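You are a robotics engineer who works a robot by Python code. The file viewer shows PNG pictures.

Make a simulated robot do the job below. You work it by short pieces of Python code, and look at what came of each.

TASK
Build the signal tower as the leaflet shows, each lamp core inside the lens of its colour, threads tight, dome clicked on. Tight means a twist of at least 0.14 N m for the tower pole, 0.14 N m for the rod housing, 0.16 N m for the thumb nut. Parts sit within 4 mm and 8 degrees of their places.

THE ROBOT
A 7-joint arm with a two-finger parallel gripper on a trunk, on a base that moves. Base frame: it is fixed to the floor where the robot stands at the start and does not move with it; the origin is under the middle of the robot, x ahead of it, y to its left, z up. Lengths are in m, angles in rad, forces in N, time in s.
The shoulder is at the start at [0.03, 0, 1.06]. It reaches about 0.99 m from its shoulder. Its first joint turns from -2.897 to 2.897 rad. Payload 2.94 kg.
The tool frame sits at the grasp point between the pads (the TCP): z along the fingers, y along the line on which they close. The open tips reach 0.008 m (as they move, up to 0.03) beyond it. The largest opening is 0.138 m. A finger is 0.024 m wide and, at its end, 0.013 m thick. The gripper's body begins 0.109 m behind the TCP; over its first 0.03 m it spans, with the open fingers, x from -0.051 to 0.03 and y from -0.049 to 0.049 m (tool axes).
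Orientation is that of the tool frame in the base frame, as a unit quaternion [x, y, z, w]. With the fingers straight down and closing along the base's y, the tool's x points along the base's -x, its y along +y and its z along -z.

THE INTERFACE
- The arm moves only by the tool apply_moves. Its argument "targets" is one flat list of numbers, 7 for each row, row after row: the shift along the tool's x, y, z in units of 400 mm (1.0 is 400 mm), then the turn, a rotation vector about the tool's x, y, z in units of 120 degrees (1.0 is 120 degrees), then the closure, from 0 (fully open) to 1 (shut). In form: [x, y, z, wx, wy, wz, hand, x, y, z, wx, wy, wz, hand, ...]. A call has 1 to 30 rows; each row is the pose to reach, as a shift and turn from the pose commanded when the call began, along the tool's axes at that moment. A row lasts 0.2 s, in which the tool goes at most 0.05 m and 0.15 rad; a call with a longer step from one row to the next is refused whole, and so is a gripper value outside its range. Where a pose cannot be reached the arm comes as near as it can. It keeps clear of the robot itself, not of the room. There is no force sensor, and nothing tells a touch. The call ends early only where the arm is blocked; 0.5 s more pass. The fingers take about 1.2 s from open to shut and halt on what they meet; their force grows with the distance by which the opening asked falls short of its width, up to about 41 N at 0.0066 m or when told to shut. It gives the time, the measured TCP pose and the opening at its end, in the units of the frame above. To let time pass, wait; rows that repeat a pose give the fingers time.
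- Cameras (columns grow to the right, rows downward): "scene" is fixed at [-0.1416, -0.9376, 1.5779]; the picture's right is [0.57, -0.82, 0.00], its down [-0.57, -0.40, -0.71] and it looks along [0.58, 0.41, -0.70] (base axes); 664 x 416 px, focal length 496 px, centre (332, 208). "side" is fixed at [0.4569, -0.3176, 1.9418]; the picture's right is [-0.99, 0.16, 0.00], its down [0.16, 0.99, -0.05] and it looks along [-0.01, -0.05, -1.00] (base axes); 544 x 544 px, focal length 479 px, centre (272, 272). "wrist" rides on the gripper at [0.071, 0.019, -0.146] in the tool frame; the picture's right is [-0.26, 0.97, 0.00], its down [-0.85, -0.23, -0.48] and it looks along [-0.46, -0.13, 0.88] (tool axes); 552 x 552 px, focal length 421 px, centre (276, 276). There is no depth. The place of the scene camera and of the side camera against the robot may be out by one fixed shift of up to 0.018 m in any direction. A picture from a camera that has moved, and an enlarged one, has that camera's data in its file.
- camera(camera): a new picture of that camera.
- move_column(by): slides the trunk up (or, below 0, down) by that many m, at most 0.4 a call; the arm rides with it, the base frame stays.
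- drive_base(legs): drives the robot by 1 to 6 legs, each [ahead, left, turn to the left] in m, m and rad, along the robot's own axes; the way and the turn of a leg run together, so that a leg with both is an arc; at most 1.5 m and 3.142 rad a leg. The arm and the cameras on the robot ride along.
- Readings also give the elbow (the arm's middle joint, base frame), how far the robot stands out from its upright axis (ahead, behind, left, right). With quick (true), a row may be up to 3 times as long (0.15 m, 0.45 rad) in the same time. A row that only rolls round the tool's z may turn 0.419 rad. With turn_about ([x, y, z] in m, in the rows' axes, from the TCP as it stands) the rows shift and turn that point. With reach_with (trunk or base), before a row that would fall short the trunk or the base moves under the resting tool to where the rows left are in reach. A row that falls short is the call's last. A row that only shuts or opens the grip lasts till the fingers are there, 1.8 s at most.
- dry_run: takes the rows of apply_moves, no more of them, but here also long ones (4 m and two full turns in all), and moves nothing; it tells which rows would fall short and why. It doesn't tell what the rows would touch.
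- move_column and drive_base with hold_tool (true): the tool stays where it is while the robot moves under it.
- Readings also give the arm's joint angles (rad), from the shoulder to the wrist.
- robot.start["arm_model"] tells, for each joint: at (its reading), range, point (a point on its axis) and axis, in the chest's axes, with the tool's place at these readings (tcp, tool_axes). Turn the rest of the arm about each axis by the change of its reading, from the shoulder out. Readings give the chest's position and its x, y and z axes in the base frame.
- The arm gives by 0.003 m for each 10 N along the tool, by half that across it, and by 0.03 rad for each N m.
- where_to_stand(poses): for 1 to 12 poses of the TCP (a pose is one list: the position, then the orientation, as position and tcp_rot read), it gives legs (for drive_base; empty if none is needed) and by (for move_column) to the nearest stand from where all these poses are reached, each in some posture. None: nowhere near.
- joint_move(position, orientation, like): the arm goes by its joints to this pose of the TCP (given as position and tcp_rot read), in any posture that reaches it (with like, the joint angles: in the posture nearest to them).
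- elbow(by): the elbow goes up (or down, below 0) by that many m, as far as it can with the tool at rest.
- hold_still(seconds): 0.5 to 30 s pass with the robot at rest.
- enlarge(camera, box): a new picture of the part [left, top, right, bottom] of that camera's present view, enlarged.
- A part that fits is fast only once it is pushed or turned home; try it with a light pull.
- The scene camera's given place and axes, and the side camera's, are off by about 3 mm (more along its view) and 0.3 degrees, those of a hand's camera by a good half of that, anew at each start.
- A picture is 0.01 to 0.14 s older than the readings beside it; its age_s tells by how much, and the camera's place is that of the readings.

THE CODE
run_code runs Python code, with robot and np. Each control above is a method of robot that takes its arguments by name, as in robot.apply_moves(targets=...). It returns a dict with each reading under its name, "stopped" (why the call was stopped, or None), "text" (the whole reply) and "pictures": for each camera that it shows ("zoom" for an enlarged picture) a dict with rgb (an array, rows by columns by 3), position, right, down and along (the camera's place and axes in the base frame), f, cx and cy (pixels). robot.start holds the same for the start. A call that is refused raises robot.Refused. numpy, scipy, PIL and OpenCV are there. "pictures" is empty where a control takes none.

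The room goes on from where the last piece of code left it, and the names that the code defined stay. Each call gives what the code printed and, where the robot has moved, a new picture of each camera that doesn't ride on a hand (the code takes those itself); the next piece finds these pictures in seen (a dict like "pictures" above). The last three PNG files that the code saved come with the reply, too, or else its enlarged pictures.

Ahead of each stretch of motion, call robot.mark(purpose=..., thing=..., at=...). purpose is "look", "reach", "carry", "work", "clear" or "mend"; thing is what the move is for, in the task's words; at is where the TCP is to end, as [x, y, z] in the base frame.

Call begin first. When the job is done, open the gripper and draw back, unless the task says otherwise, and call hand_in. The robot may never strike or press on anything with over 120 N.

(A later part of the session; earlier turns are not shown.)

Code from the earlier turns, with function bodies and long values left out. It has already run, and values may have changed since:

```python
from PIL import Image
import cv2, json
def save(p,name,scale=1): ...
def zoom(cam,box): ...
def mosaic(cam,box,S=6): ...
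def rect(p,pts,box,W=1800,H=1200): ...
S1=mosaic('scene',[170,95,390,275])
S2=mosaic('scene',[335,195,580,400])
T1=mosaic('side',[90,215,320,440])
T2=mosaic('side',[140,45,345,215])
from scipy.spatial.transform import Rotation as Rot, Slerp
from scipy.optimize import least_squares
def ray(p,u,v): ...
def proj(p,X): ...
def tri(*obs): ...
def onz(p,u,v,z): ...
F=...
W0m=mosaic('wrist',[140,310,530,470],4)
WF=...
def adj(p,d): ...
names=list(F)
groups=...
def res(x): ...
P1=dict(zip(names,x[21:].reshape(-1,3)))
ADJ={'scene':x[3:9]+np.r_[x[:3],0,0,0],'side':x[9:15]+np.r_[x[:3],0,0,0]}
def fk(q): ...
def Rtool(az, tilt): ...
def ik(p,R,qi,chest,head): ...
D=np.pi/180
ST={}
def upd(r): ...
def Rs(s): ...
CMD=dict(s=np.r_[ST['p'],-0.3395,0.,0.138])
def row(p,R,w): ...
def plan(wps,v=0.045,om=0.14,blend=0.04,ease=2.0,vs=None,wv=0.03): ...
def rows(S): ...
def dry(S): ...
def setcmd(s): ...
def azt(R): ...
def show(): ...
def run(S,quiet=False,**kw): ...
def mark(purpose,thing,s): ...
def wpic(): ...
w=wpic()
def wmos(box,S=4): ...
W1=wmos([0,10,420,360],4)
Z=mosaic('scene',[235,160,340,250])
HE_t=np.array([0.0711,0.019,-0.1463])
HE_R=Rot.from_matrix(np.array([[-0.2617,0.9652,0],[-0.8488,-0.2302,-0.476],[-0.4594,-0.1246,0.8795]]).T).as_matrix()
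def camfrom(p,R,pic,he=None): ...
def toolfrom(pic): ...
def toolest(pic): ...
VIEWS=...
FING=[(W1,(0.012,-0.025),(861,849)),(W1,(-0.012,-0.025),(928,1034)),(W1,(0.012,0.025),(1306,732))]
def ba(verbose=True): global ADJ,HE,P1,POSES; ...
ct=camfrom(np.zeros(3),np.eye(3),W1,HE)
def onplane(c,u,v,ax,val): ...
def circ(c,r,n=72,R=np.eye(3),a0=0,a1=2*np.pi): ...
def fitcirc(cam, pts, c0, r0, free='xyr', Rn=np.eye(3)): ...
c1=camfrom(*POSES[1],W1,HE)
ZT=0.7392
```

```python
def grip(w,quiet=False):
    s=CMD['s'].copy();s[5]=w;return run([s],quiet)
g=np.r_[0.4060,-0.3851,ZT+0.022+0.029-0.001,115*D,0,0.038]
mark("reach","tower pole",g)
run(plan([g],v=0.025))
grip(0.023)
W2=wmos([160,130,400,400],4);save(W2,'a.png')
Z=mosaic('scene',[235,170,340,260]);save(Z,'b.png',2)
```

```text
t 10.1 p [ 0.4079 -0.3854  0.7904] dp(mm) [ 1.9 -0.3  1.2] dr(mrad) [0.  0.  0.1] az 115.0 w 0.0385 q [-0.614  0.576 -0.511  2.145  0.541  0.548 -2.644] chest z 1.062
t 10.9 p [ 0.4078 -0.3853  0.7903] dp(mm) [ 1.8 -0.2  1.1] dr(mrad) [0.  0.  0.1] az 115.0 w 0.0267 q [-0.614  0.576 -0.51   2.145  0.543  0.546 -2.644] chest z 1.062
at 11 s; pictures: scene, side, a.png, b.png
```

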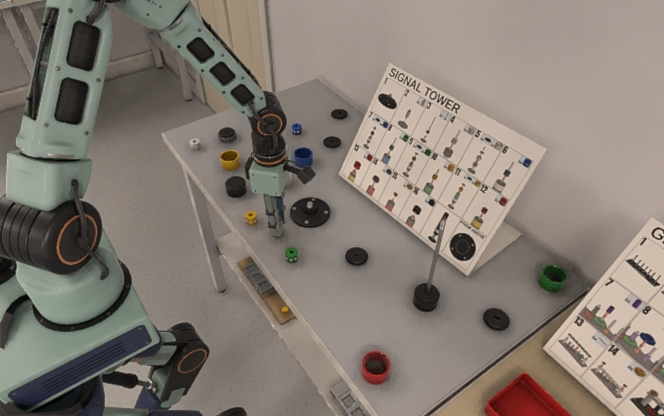

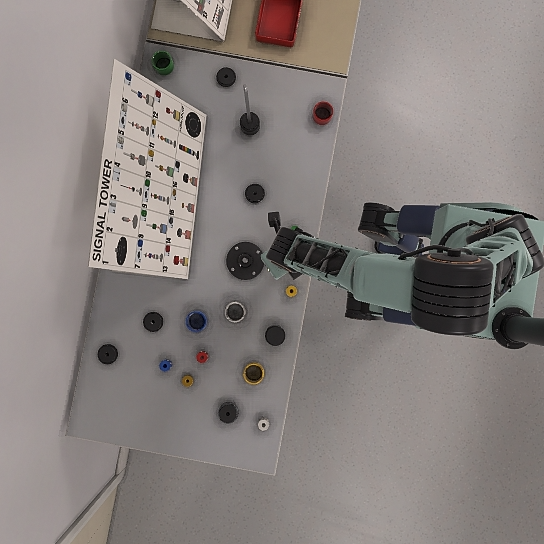

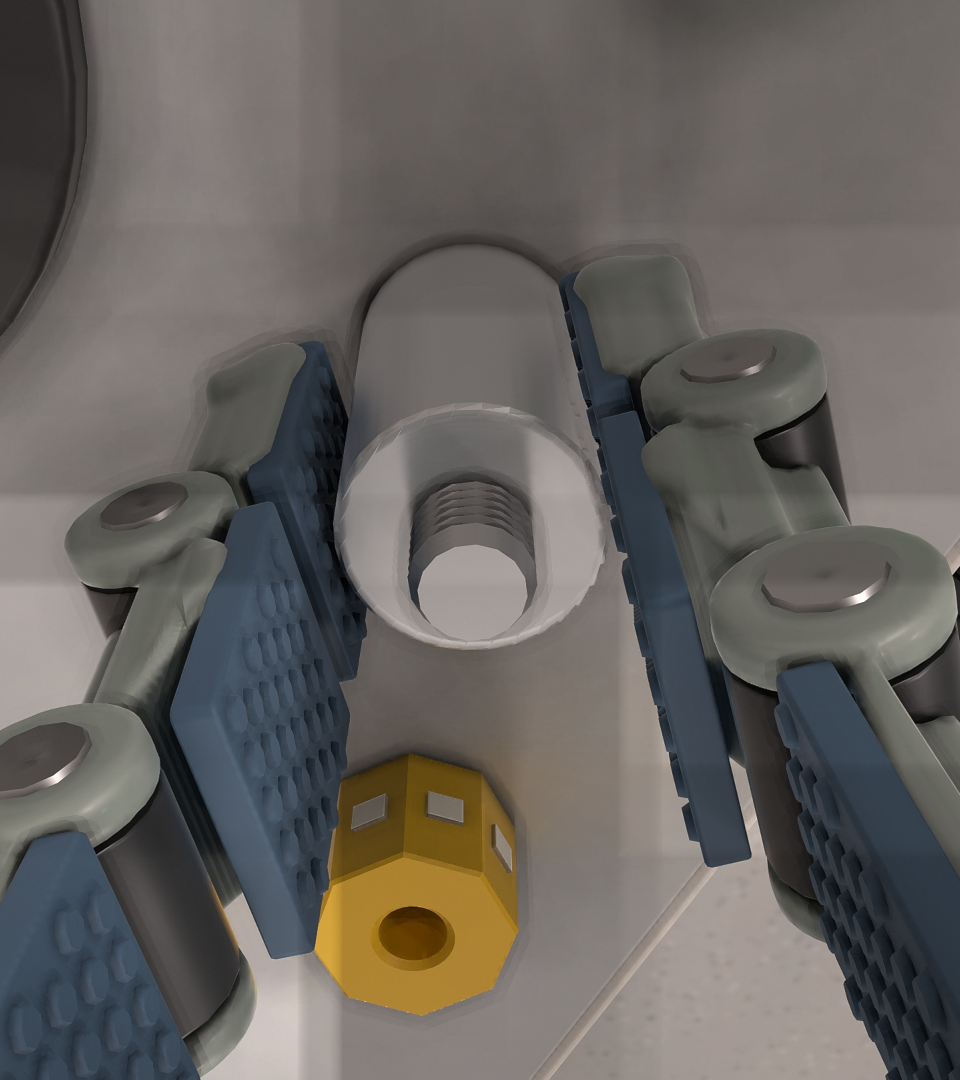

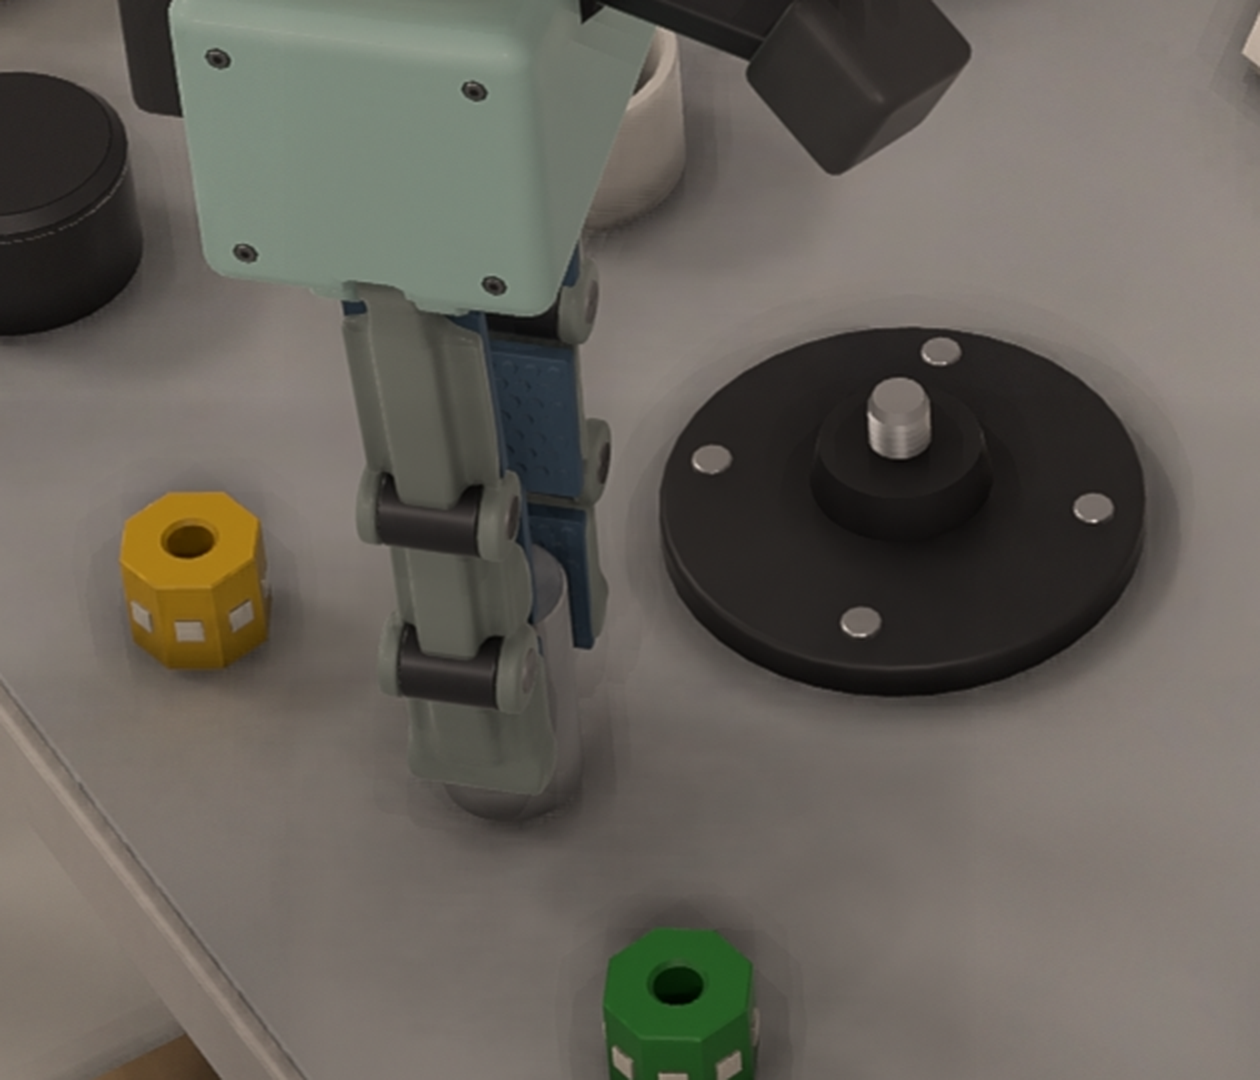

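```python
ct=camfrom(np.zeros(3),np.eye(3),W2,HE)
for z in [0.0,0.001,0.002]:print(fitcirc(ct,[(335,525),(470,403),(609,520),(475,648),(373,440),(575,605)],np.r_[0,0,z],0.0135), onz(ct,473,592,z-0.012))
print([ (onplane(ct,473,v,0,0.006)) for v in [482,492,503,514,525]])
print(onplane(ct,322,343,0,0.012),onplane(ct,559,280,0,0.012),onplane(ct,357,675,0,-0.012),onplane(ct,270,470,0,0.012))
zs=0.7733
hold=CMD['s'][2]-ZT   # commanded TCP height above pole's foot
a=np.r_[CMD['s'][:2],zs+hold+0.018,115*D,0,0.023]
b=np.r_[0.5024,-0.4050,zs+hold+0.018,125*D,0,0.023]
c=b.copy();c[2]=zs+hold+0.005
mark("carry","tower pole",c)
S=plan([a,b,c],v=0.03,blend=[0.025,0.012]);print(dry(S));run(S)
W3=wmos([130,80,420,400],4);save(W3,'a.png')
Z=mosaic('scene',[260,160,365,250]);save(Z,'b.png',2)
```

```text
(array([-0.0005,  0.0003,  0.    ]), np.float64(0.013297367877450122), np.float64(4.841277144875672e-05)) [-0.0008  0.0003 -0.012 ]
(array([-0.001 ,  0.0001,  0.001 ]), np.float64(0.013388329429638081), np.float64(4.8743906649823324e-05)) [-0.0013  0.0001 -0.011 ]
(array([-0.0015,  0.    ,  0.002 ]), np.float64(0.01347929079131305), np.float64(4.907473329510831e-05)) [-0.0019 -0.     -0.01  ]
[array([ 0.006 ,  0.0021, -0.0035]), array([ 0.006 ,  0.0021, -0.0057]), array([ 0.006 ,  0.0021, -0.008 ]), array([ 0.006 ,  0.0021, -0.0102]), array([ 0.006 ,  0.0021, -0.0125])]
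[ 0.012  -0.0133  0.0286] [0.012  0.0135 0.0291] [-0.012  -0.0147 -0.0024] [ 0.012  -0.0159 -0.0032]
every row is in reach
t 13.0 p [ 0.5028 -0.4067  0.8286] dp(mm) [ 0.4 -1.7  0.3] dr(mrad) [ 3.6  2.6 -0.5] az 125.0 w 0.0267 q [-0.562  0.681 -0.525  1.78   0.459  0.806 -2.709] chest z 1.0602
at 13 s; pictures: scene, side, a.png, b.png
```

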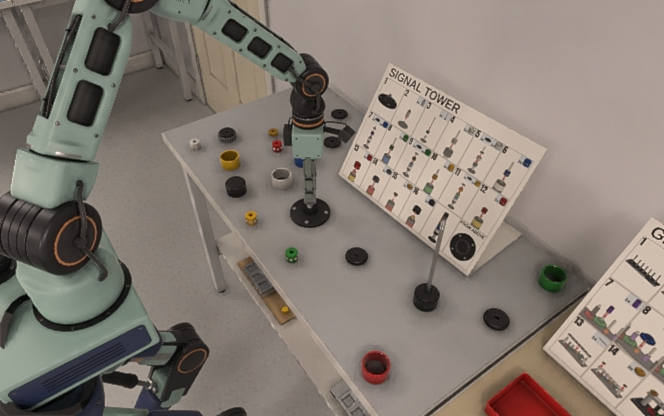

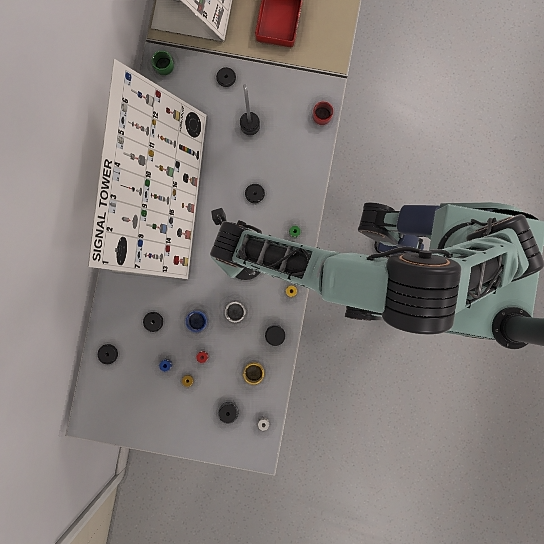

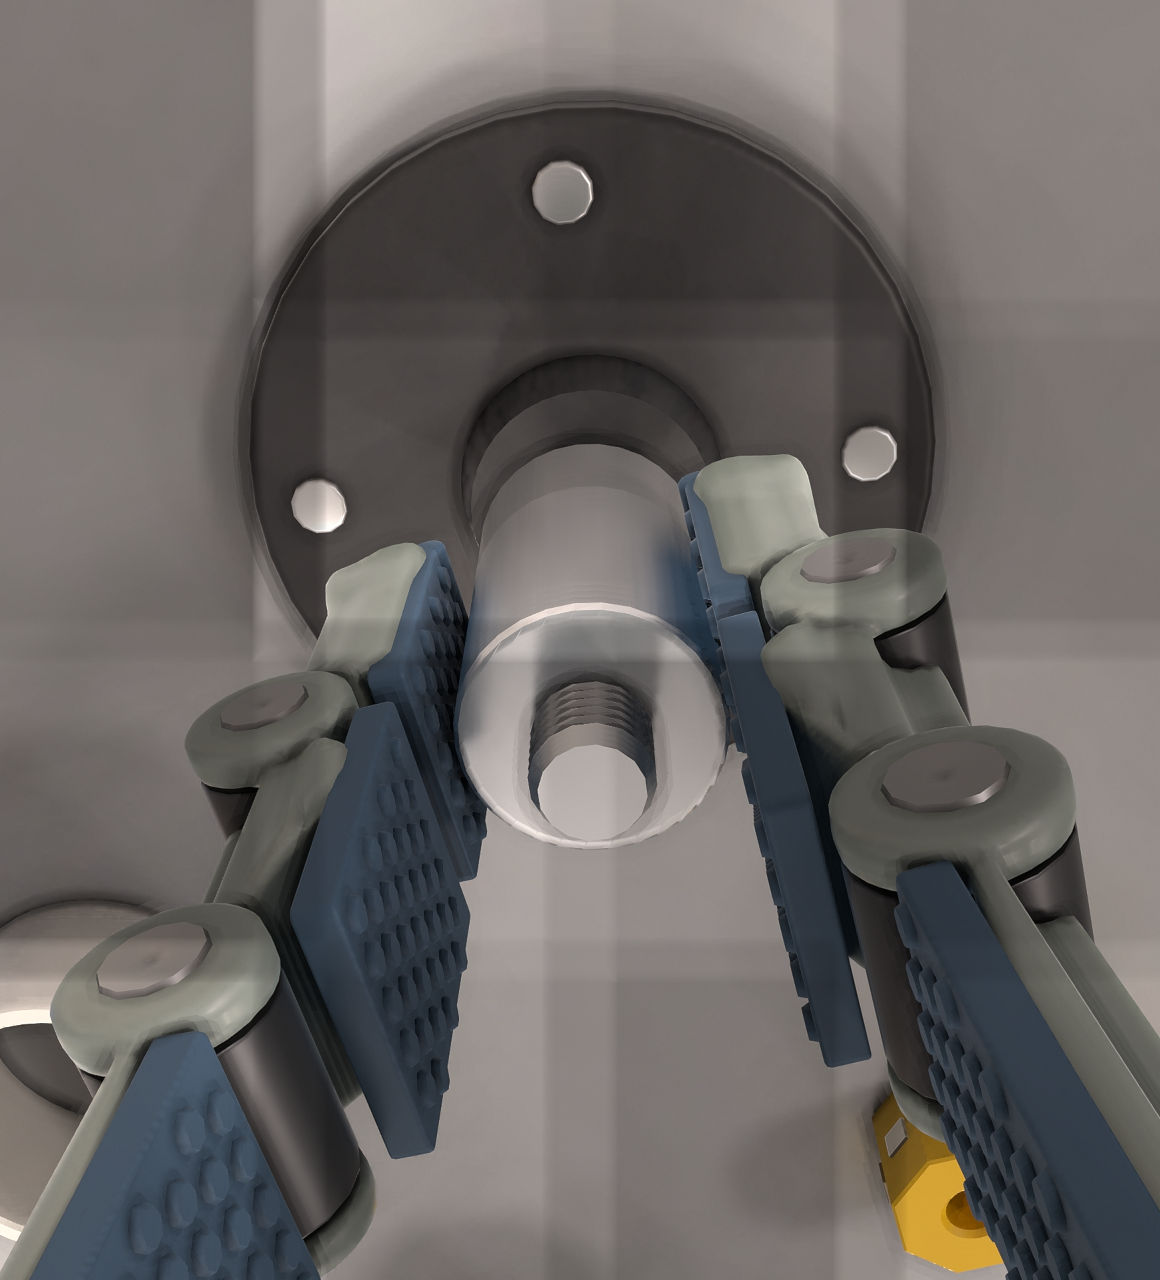

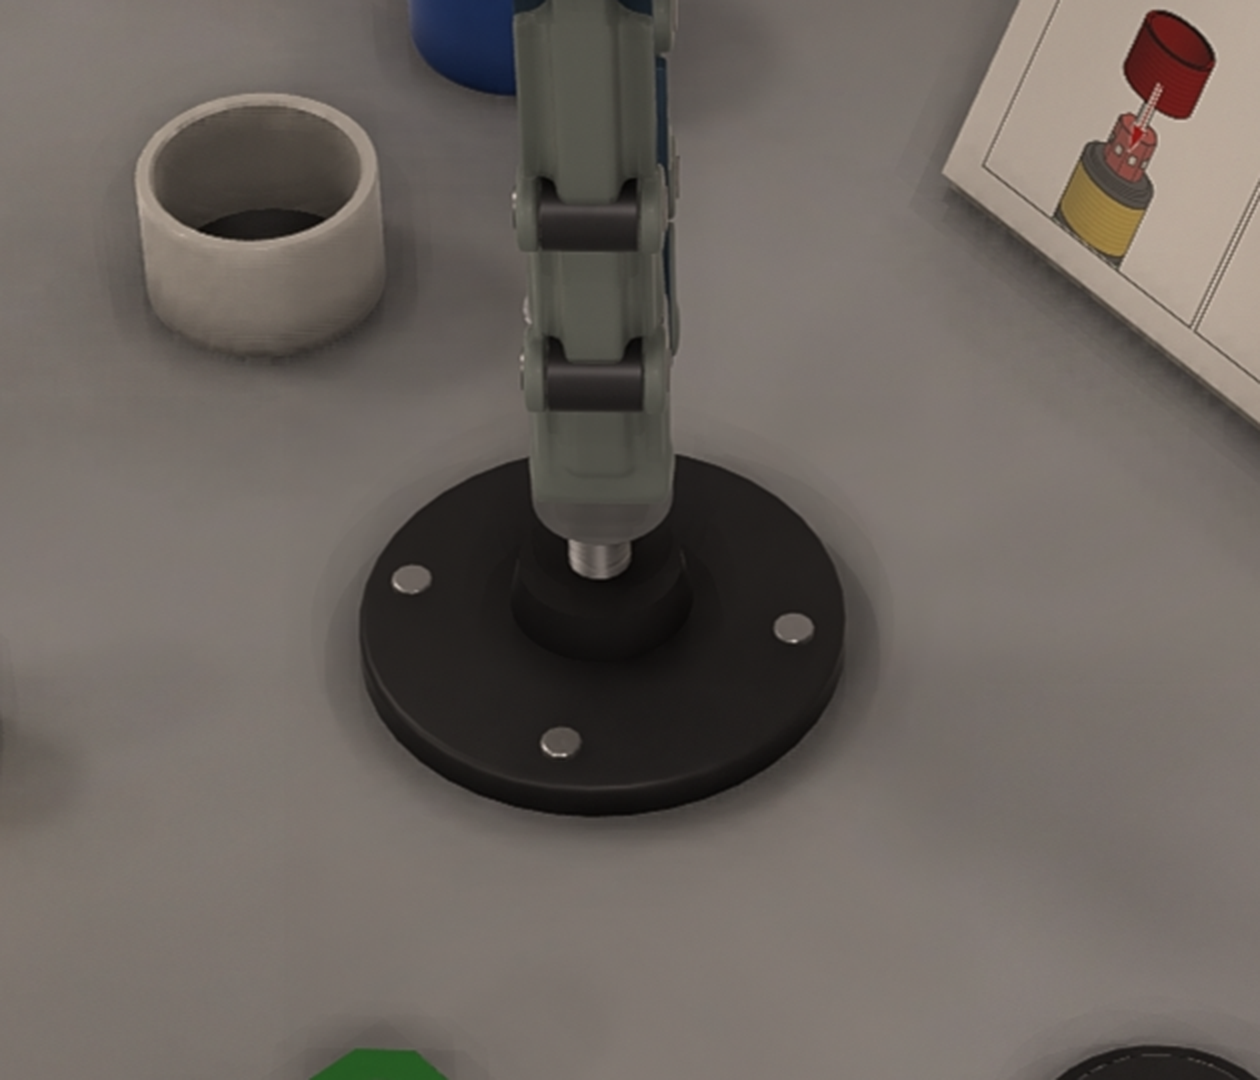

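```python
VIEWS.append((W2,{'ycore':(413,938),'pole':(473,592)}))
VIEWS.append((W3,{'s3':(562,192),'s4':(869,453),'s1':(318,505)}))
FING+= [(W2,(0.012,-0.01335),(322,343)),(W2,(0.012,0.01335),(559,280))]
ba(False)
print({k:P1[k] for k in ['stud','pole','s1','gcore','dC']})
p,R=POSES[-1];print('tool',p,p-CMD['p'],Rot.from_matrix(R@CMD['R'].T).as_rotvec())
p2,R2=POSES[-2];inh=R2.T@(P1['pole']-[0,0,0.062]-p2);print('foot in hand',inh,'foot now',p+R@inh-P1['stud'])
c3=camfrom(p,R,W3,HE);ct=camfrom(np.zeros(3),np.eye(3),W3,HE)
print(fitcirc(ct,[(485,525),(520,473),(590,444),(650,463),(675,487)],inh,0.0134,'xy'))
```

```text
cost 27.089080994203822 230 HE [-0.0005  0.0001  0.0002  0.0021 -0.002   0.0007] [0.0006 0.0004 0.0013 0.0013 0.0013 0.0015] tip 0.028758618973694496 0.0014858871701114566
[[ 0.0002  0.      0.0001 -0.0004 -0.0002 -0.0005]
 [-0.0001 -0.0001  0.      0.0013 -0.0002 -0.0002]
 [-0.0009 -0.0001 -0.0001 -0.0002  0.0003  0.0006]
 [ 0.0007  0.0002 -0.0001  0.0001 -0.0003 -0.0003]]
{'stud': array([ 0.5024, -0.4052,  0.7739]), 'pole': array([ 0.4062, -0.3854,  0.8017]), 's1': array([ 0.537 , -0.3889,  0.7503]), 'gcore': array([ 0.3683, -0.4572,  0.7627]), 'dC': array([ 0.4516, -0.5701,  0.7497])}
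tool [ 0.5035 -0.4067  0.8294] [ 0.0011 -0.0017  0.0011] [ 0.0039  0.0015 -0.0011]
foot in hand [-0.0008  0.0003  0.05  ] foot now [ 0.0003 -0.0008  0.0055]
(array([-0.0012,  0.0001,  0.05  ]), 0.0134, np.float64(0.0002837774401506718))
at 13 s; pictures: none, as the robot has not moved
```

```python
def wzoom(u,v,half=46):
    u=min(max(u,half),552-half);v=min(max(v,half),552-half)
    return zoom('wrist',[u-half,v-half,u+half,v+half])
def screws(p,R,base):
    c=camfrom(p,R,base,HE);obs=[]
    for k in ['s1','s2','s3','s4']:
        if (P1[k]-c['position'])@c['along']<0.02:continue
        u,v=proj(c,P1[k])
        if not(12<u<540 and 12<v<540):continue
        z=wzoom(u,v);cz=camfrom(p,R,z,HE);pr=proj(cz,P1[k]);poly=proj(cz,circ(P1[k],0.00375,24));A=cv2.contourArea(poly.astype(np.float32))
        im=cv2.GaussianBlur(z['rgb'].astype(np.float32).min(2),(0,0),1.0)
        rr=np.sqrt(A/np.pi);yy,xx=np.mgrid[:552,:552];dd=np.hypot(xx-pr[0],yy-pr[1])
        hi=np.percentile(im[dd<1.2*rr],75);lo=np.median(im[(dd>1.8*rr)&(dd<2.3*rr)])
        if hi<lo*1.4:continue
        n,lab,st,cen=cv2.connectedComponentsWithStats((im>(hi+lo)/2).astype(np.uint8))
        cand=[(np.linalg.norm(cen[i]+.5-pr),i) for i in range(1,n) if .72*A<st[i,4]<1.35*A]
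        if cand and min(cand)[0]<1.6*rr:
            i=min(cand)[1];obs.append((k,z,cen[i]+.5,st[i,4]/A))
    return obs
def locate(quiet=False):
    w=wpic();p,R=toolest(w);obs=screws(p,R,w)
    def f(d):
        Rr=Rot.from_rotvec(d[3:]).as_matrix()@R
        return np.concatenate([d[:3]/0.0007,d[3:]/0.0015]+[(proj(camfrom(p+d[:3],Rr,z,HE),P1[k])-uv)/1.0 for k,z,uv,_ in obs])
    s=least_squares(f,np.zeros(6),x_scale=1e-3);d=s.x;p=p+d[:3];R=Rot.from_rotvec(d[3:]).as_matrix()@R
    w['obs']=obs;w['pose']=(p,R)
    if not quiet:print('  loc',[(o[0],round(o[3],2)) for o in obs],'cost %.1f'%s.cost,'p',p,'-cmd(mm)',((p-CMD['p'])*1e3).round(2),'rot(mrad)',(Rot.from_matrix(R@CMD['R'].T).as_rotvec()*1e3).round(1))
    return p,R
locate()
s=CMD['s'].copy();s[1]+=0.0006;s[0]-=0.0002;s[2]-=0.009
mark("carry","tower pole",s)
run(plan([s],v=0.004,ease=1))
p,R=locate();print('foot',p+R@inh-P1['stud'])
Z=mosaic('scene',[260,170,365,240]);save(Z,'b.png',2)
```

```text
loc [('s1', np.float64(1.01)), ('s3', np.float64(1.06)), ('s4', np.float64(1.0))] cost 2.3 p [ 0.5036 -0.4067  0.8289] -cmd(mm) [ 1.25 -1.72  0.62] rot(mrad) [ 3.7  1.6 -1.9]
t 14.2 p [ 0.5025 -0.4046  0.8201] dp(mm) [ 0.3 -0.2  0.8] dr(mrad) [ 3.6  2.6 -0.5] az 125.0 w 0.0267 q [-0.555  0.693 -0.515  1.785  0.466  0.787 -2.712] chest z 1.0602
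  loc [('s1', np.float64(1.01)), ('s3', np.float64(1.04)), ('s4', np.float64(0.99))] cost 1.5 p [ 0.5028 -0.4059  0.8203] -cmd(mm) [ 0.57 -1.53  1.05] rot(mrad) [ 3.9  0.8 -1.9]
foot [-0.0004 -0.     -0.0036]
at 14 s; pictures: scene, side, b.png
```

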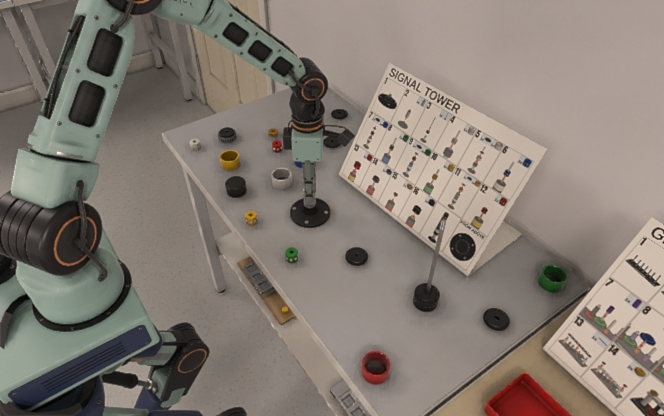

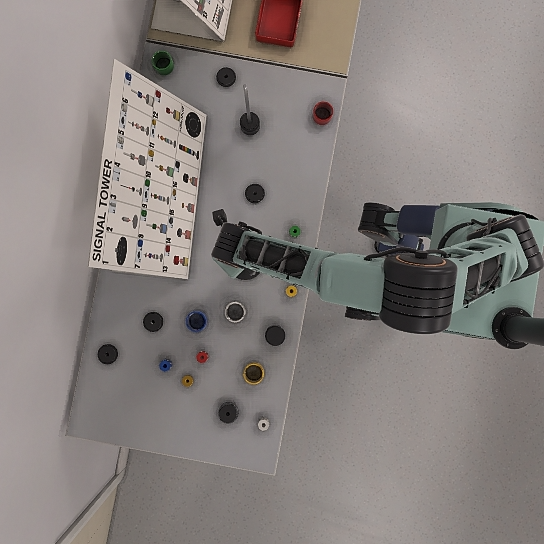

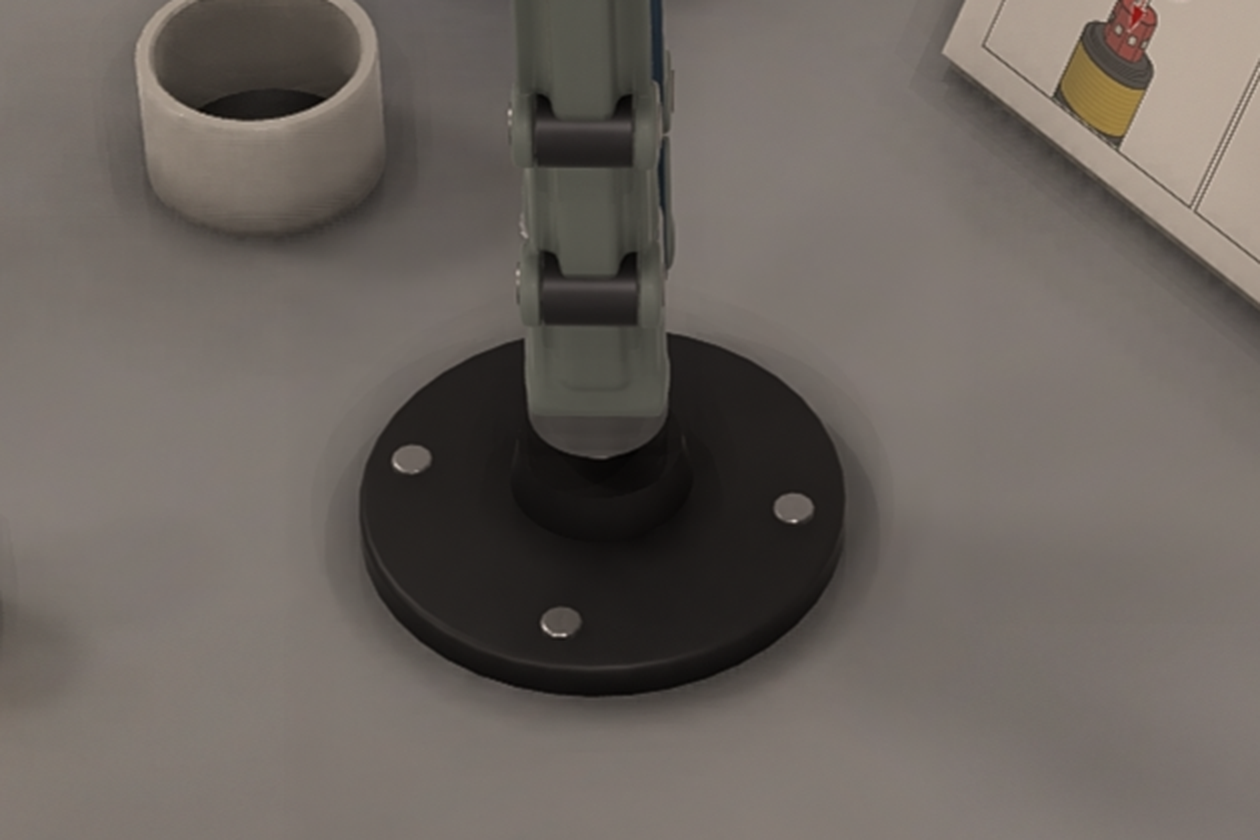

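```python
s=CMD['s'].copy();s[2]-=0.004
mark("carry","tower pole",s)
run(plan([s],v=0.004,ease=1))
p,R=locate();print('foot',p+R@inh-P1['stud'])
W4=wmos([200,170,340,310],6);save(W4,'a.png')
```

```text
t 14.8 p [ 0.5039 -0.4047  0.8177] dp(mm) [ 1.7 -0.3  2.4] dr(mrad) [ 3.6  2.6 -0.5] az 125.0 w 0.0267 q [-0.553  0.7   -0.51   1.785  0.468  0.782 -2.714] chest z 1.0602
  loc [('s1', np.float64(1.01)), ('s3', np.float64(1.05)), ('s4', np.float64(1.0))] cost 1.4 p [ 0.5032 -0.4058  0.8175] -cmd(mm) [ 0.97 -1.43  2.15] rot(mrad) [ 3.7  1.8 -1.8]
foot [-0.      0.0001 -0.0065]
at 15 s; pictures: scene, side, a.png
```

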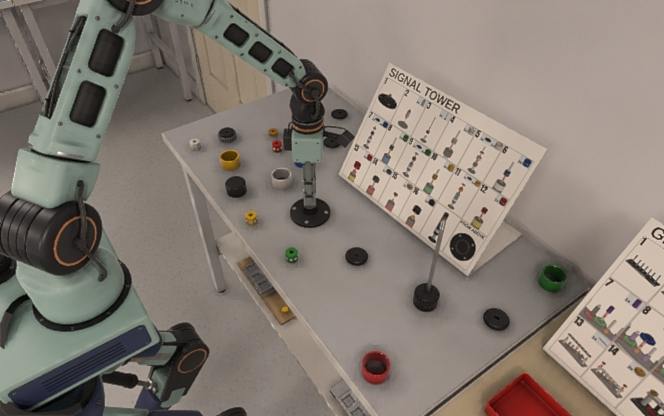

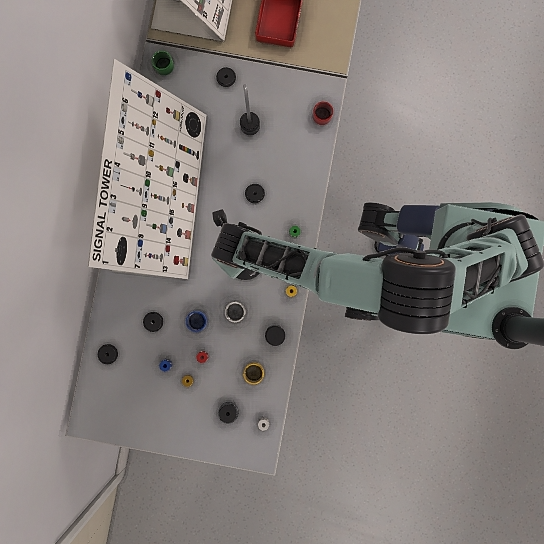

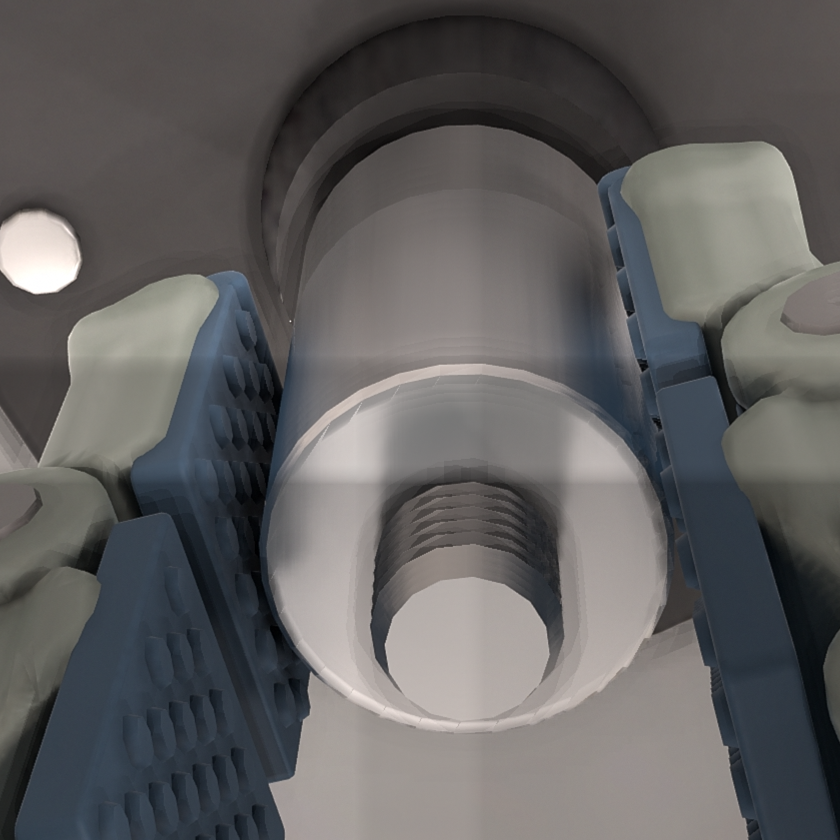

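```python
def spinrows(daz,dz,off=(0,0),step=0.40,w=None):
    s0=CMD['s'].copy();off=np.r_[off[0],off[1],0];ax=s0[:3]+Rs(s0)@off
    tot=abs(daz)/step;e=min(2.0,tot);N=int(np.ceil(tot+e));S=[]
    for t in np.arange(1,N+1)/N*(tot+e):
        u=(t*t/(2*e) if t<e else tot-(tot+e-t)**2/(2*e) if t>tot else t-e/2)/tot
        s=s0.copy();s[3]+=daz*u;s[:3]=ax-Rs(s)@off;s[2]+=dz*u
        if w is not None:s[5]=w
        S.append(s)
    return np.array(S)
S=spinrows(-315*D,-0.0025,inh[:2])
mark("work","tower pole",S[-1]);print(len(S),dry(S))
try:
    run(S);p,R=locate();print('foot',p+R@inh-P1['stud']);print(ST['r']['text'])
    W4=wmos([200,170,340,310],6);save(W4,'a.png')
except robot.Refused as e:print('refused',e)
```

```text
16 would fall short: row 9, 10, 11, 12, 13 (row 9: joint 7 at its end (1 is at the shoulder); short by 0.0 m and 1.553 rad; another posture of the arm reaches the last pose; with reach_with the robot looks for a place from which the rows are in reach)
t 18.4 p [ 0.5042 -0.4051  0.815 ] dp(mm) [ 1.9 -1.3  2.2] dr(mrad) [ 3.5 -6.3 -3.7] az -190.0 w 0.0267 q [-1.025  1.241 -1.358  1.791  1.288  1.3    2.29 ] chest z 1.0618
  loc [('s1', np.float64(1.03)), ('s3', np.float64(1.03))] cost 0.4 p [ 0.5029 -0.4052  0.8155] -cmd(mm) [ 0.57 -1.4   2.71] rot(mrad) [ 2.4 -5.7 -4. ]
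foot [-0.      0.     -0.0084]
time: 18.4
position: [0.5042, -0.4051, 0.815]
tcp_rot: [0.996, -0.089, 0.003, -0.002]
gripper_width: 0.0267
joint angles: [-1.025, 1.241, -1.358, 1.791, 1.288, 1.3, 2.29]
elbow: [0.2997, -0.1342, 1.1698]
joints allow a turn about the tool's z of: [0.698, -6.283]
trunk travel left (down, up): [-0.28, 0.173]
robot x, y, heading: [-0.0138, -0.312, -0.339]
stands out: [0.619, 0.283, 0.351, 0.283]
chest position: [-0.0151, -0.3117, 1.0618]
chest axes: [[0.9438, -0.3307, 0.0001], [0.3307, 0.9438, -0.0001], [-0.0001, 0.0001, 1.0]]
at 18 s; pictures: scene, side, a.png
```

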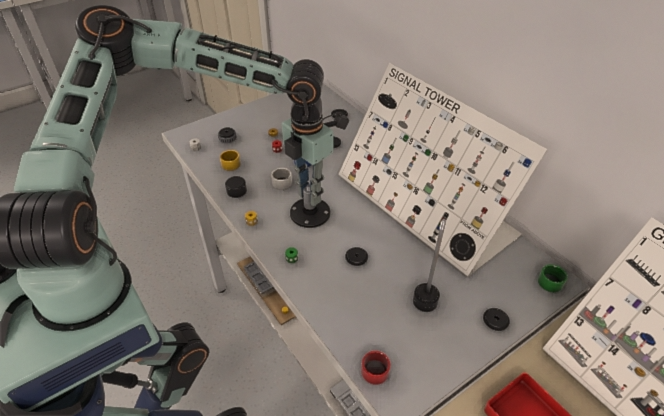

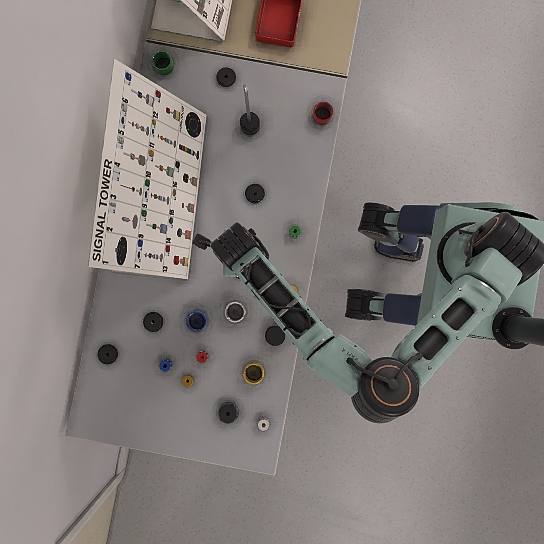

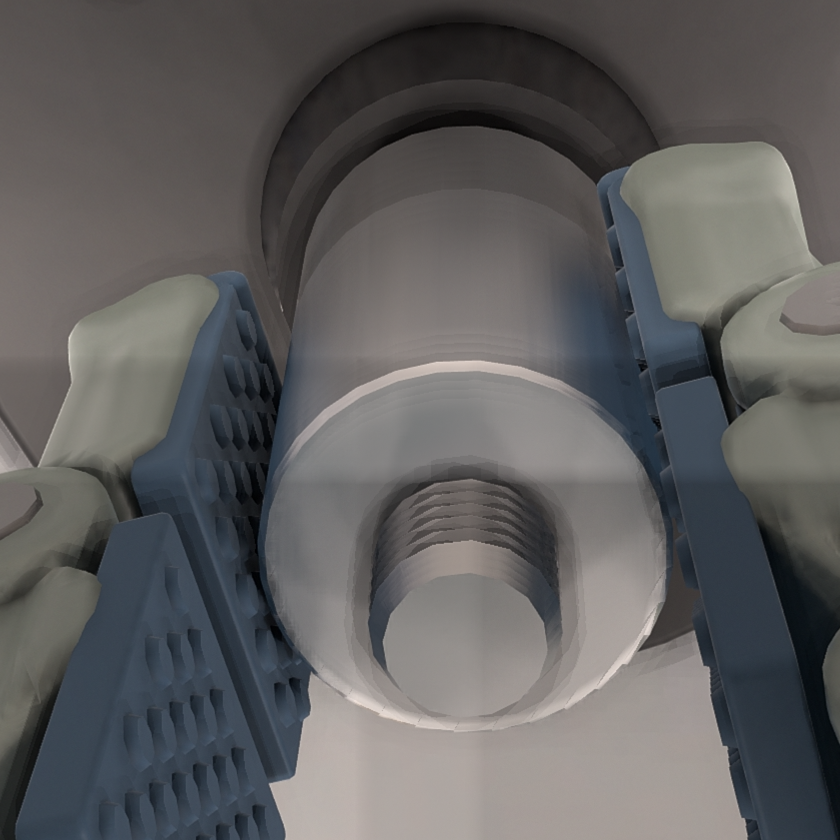

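```python
def rows(S):
    out=[];prev=np.zeros(3)
    for s in S:
        r=row(s[:3],Rs(s),s[5]);rv=np.array(r[3:6])*120*D;a=np.linalg.norm(rv)
        if a>1e-9:
            c=[rv/a*(a+k*2*np.pi) for k in(-1,0,1)];rv=min(c,key=lambda x:np.linalg.norm(x-prev))
        prev=rv;r[3:6]=list(rv/(120*D));out+=[float(x) for x in r]
    return out
def rewind(daz,wopen,wclose,off=(0,0),dz=0.0,thing=''):
    S=spinrows(daz,dz,off,w=wopen);t=dry(S)
    if 'every row' not in t:print(t);raise RuntimeError('dry')
    mark("work",thing,S[-1]);s0=CMD['s'].copy();s0[5]=wopen;s1=S[-1].copy();s1[5]=wclose
    run(np.vstack([s0,S,s1]))
def stroke(daz,dz,off=(0,0),thing='',step=0.40):
    S=spinrows(daz,dz,off,step=step);t=dry(S)
    if 'every row' not in t:print(t);raise RuntimeError('dry')
    mark("work",thing,S[-1]);run(S)
rewind(300*D,0.036,0.023,inh[:2],dz=0.0015,thing='tower pole')
p,R=locate();W5=wmos([200,170,340,310],6);save(W5,'a.png');print(p[2])
```

```text
t 23.1 p [ 0.503  -0.4042  0.815 ] dp(mm) [0.9 0.4 0.7] dr(mrad) [ 4.9 -3.4  1.9] az 110.0 w 0.0267 q [-0.613  0.724 -0.592  1.791  0.552  0.796 -2.519] chest z 1.0609
  loc [('s3', np.float64(1.04)), ('s4', np.float64(0.99))] cost 0.4 p [ 0.5026 -0.4056  0.815 ] -cmd(mm) [ 0.58 -1.04  0.73] rot(mrad) [ 4.6 -3.1  1.6]
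0.8150308772651064
at 23 s; pictures: scene, side, a.png
```

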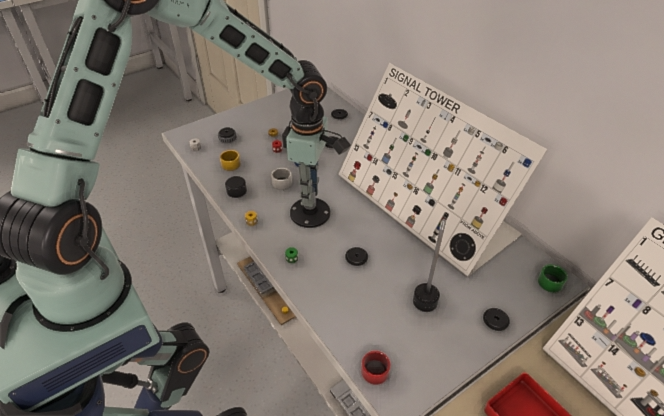

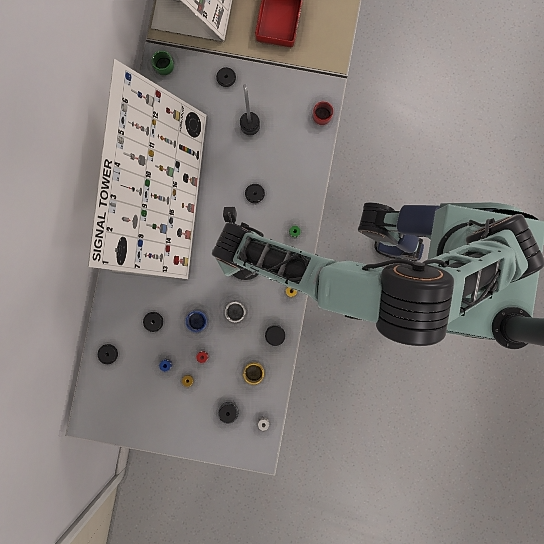

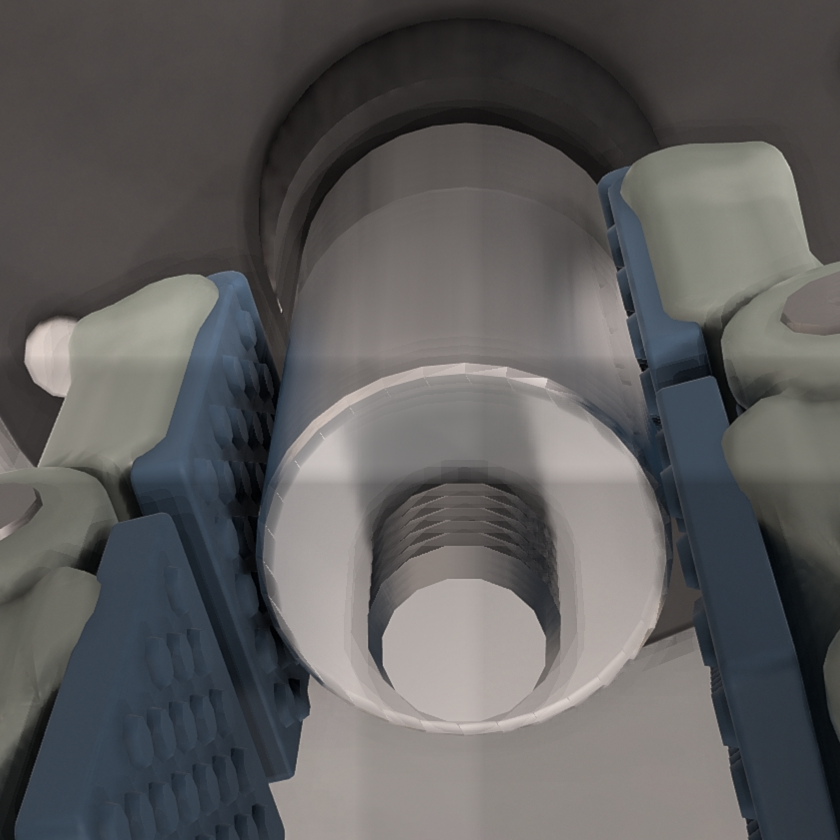

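```python
stroke(-285*D,-0.0026,inh[:2],'tower pole')
p,R=locate();W6=wmos([200,170,340,310],6);save(W6,'a.png');print(p[2])
```

```text
t 26.6 p [ 0.5035 -0.405   0.8133] dp(mm) [ 1.2 -1.4  1.6] dr(mrad) [ 0.1 -2.  -5.2] az -175.0 w 0.0267 q [-1.021  1.232 -1.344  1.789  1.278  1.288  2.035] chest z 1.0617
  loc [('s1', np.float64(1.03)), ('s3', np.float64(1.02))] cost 0.2 p [ 0.5026 -0.405   0.8135] -cmd(mm) [ 0.37 -1.41  1.79] rot(mrad) [ 0.6 -2.  -5.1]
0.8134858190547869
at 27 s; pictures: scene, side, a.png
```

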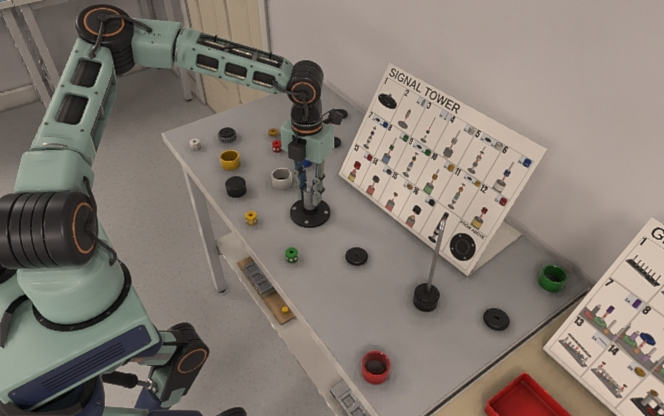

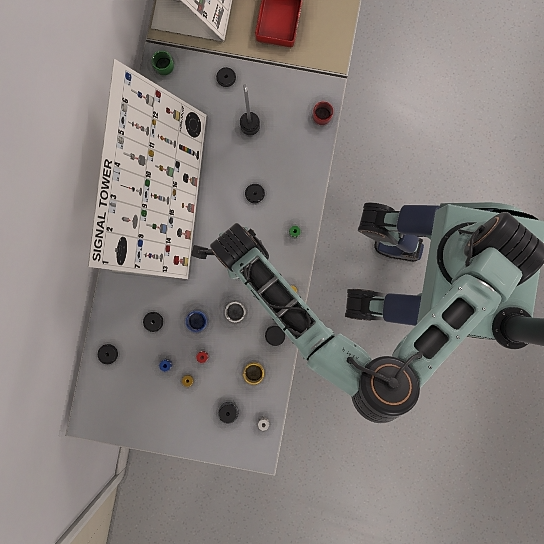

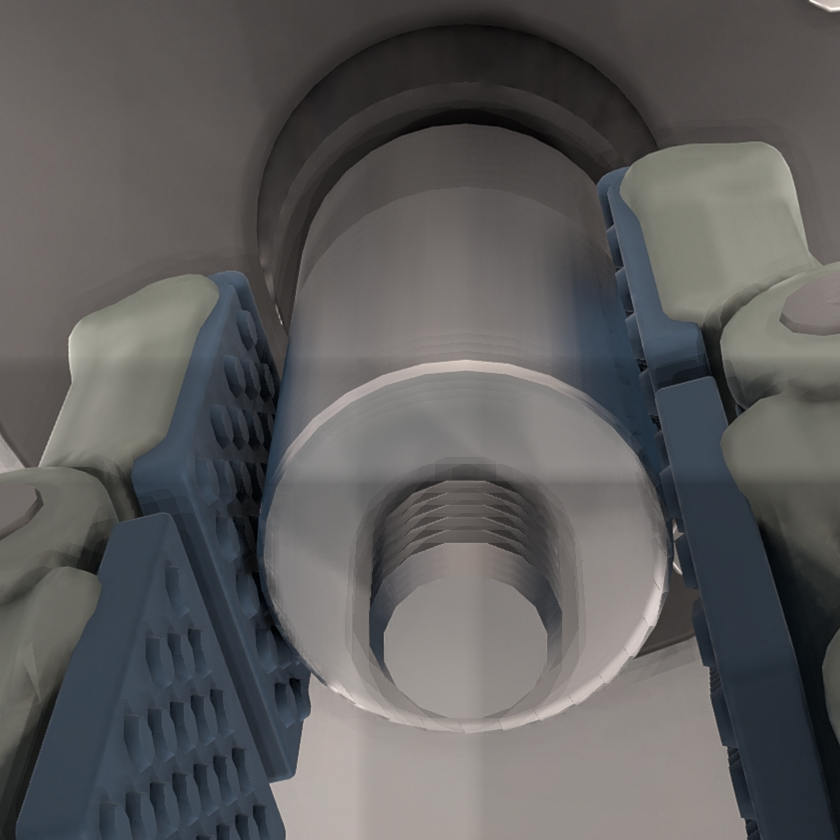

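```python
rewind(285*D,0.036,0.023,inh[:2],dz=0.001,thing='tower pole')
p,R=locate();A=wzoom(278,250,46)
stroke(-285*D,-0.0024,inh[:2],'tower pole')
p,R=locate();B=wzoom(278,250,46)
Image.fromarray(np.hstack([A['rgb'],B['rgb']])).resize((1656,828),Image.LANCZOS).save('a.png')
Z=mosaic('scene',[285,185,335,230]);save(Z,'b.png',3)
```

```text
t 31.1 p [ 0.5032 -0.4061  0.8137] dp(mm) [ 1.1 -1.5  1. ] dr(mrad) [ 1.6 -1.1  1.9] az 110.0 w 0.0267 q [-0.618  0.73  -0.599  1.787  0.553  0.799 -2.517] chest z 1.061
  loc [('s1', np.float64(0.72)), ('s3', np.float64(1.04)), ('s4', np.float64(0.99))] cost 39.2 p [ 0.5026 -0.4052  0.8112] -cmd(mm) [ 0.57 -0.67 -1.5 ] rot(mrad) [0.3 2.6 2.1]
t 34.4 p [ 0.5049 -0.4023  0.8115] dp(mm) [2.6 1.3 1.2] dr(mrad) [ 0.3 -8.  -3.2] az -175.0 w 0.0267 q [-1.023  1.232 -1.344  1.792  1.283  1.286  2.03 ] chest z 1.0615
  loc [('s1', np.float64(1.05)), ('s3', np.float64(1.02))] cost 5.4 p [ 0.5026 -0.4049  0.812 ] -cmd(mm) [ 0.34 -1.37  1.68] rot(mrad) [ 0.6 -6.4 -3.5]
at 34 s; pictures: scene, side, a.png, b.png
```

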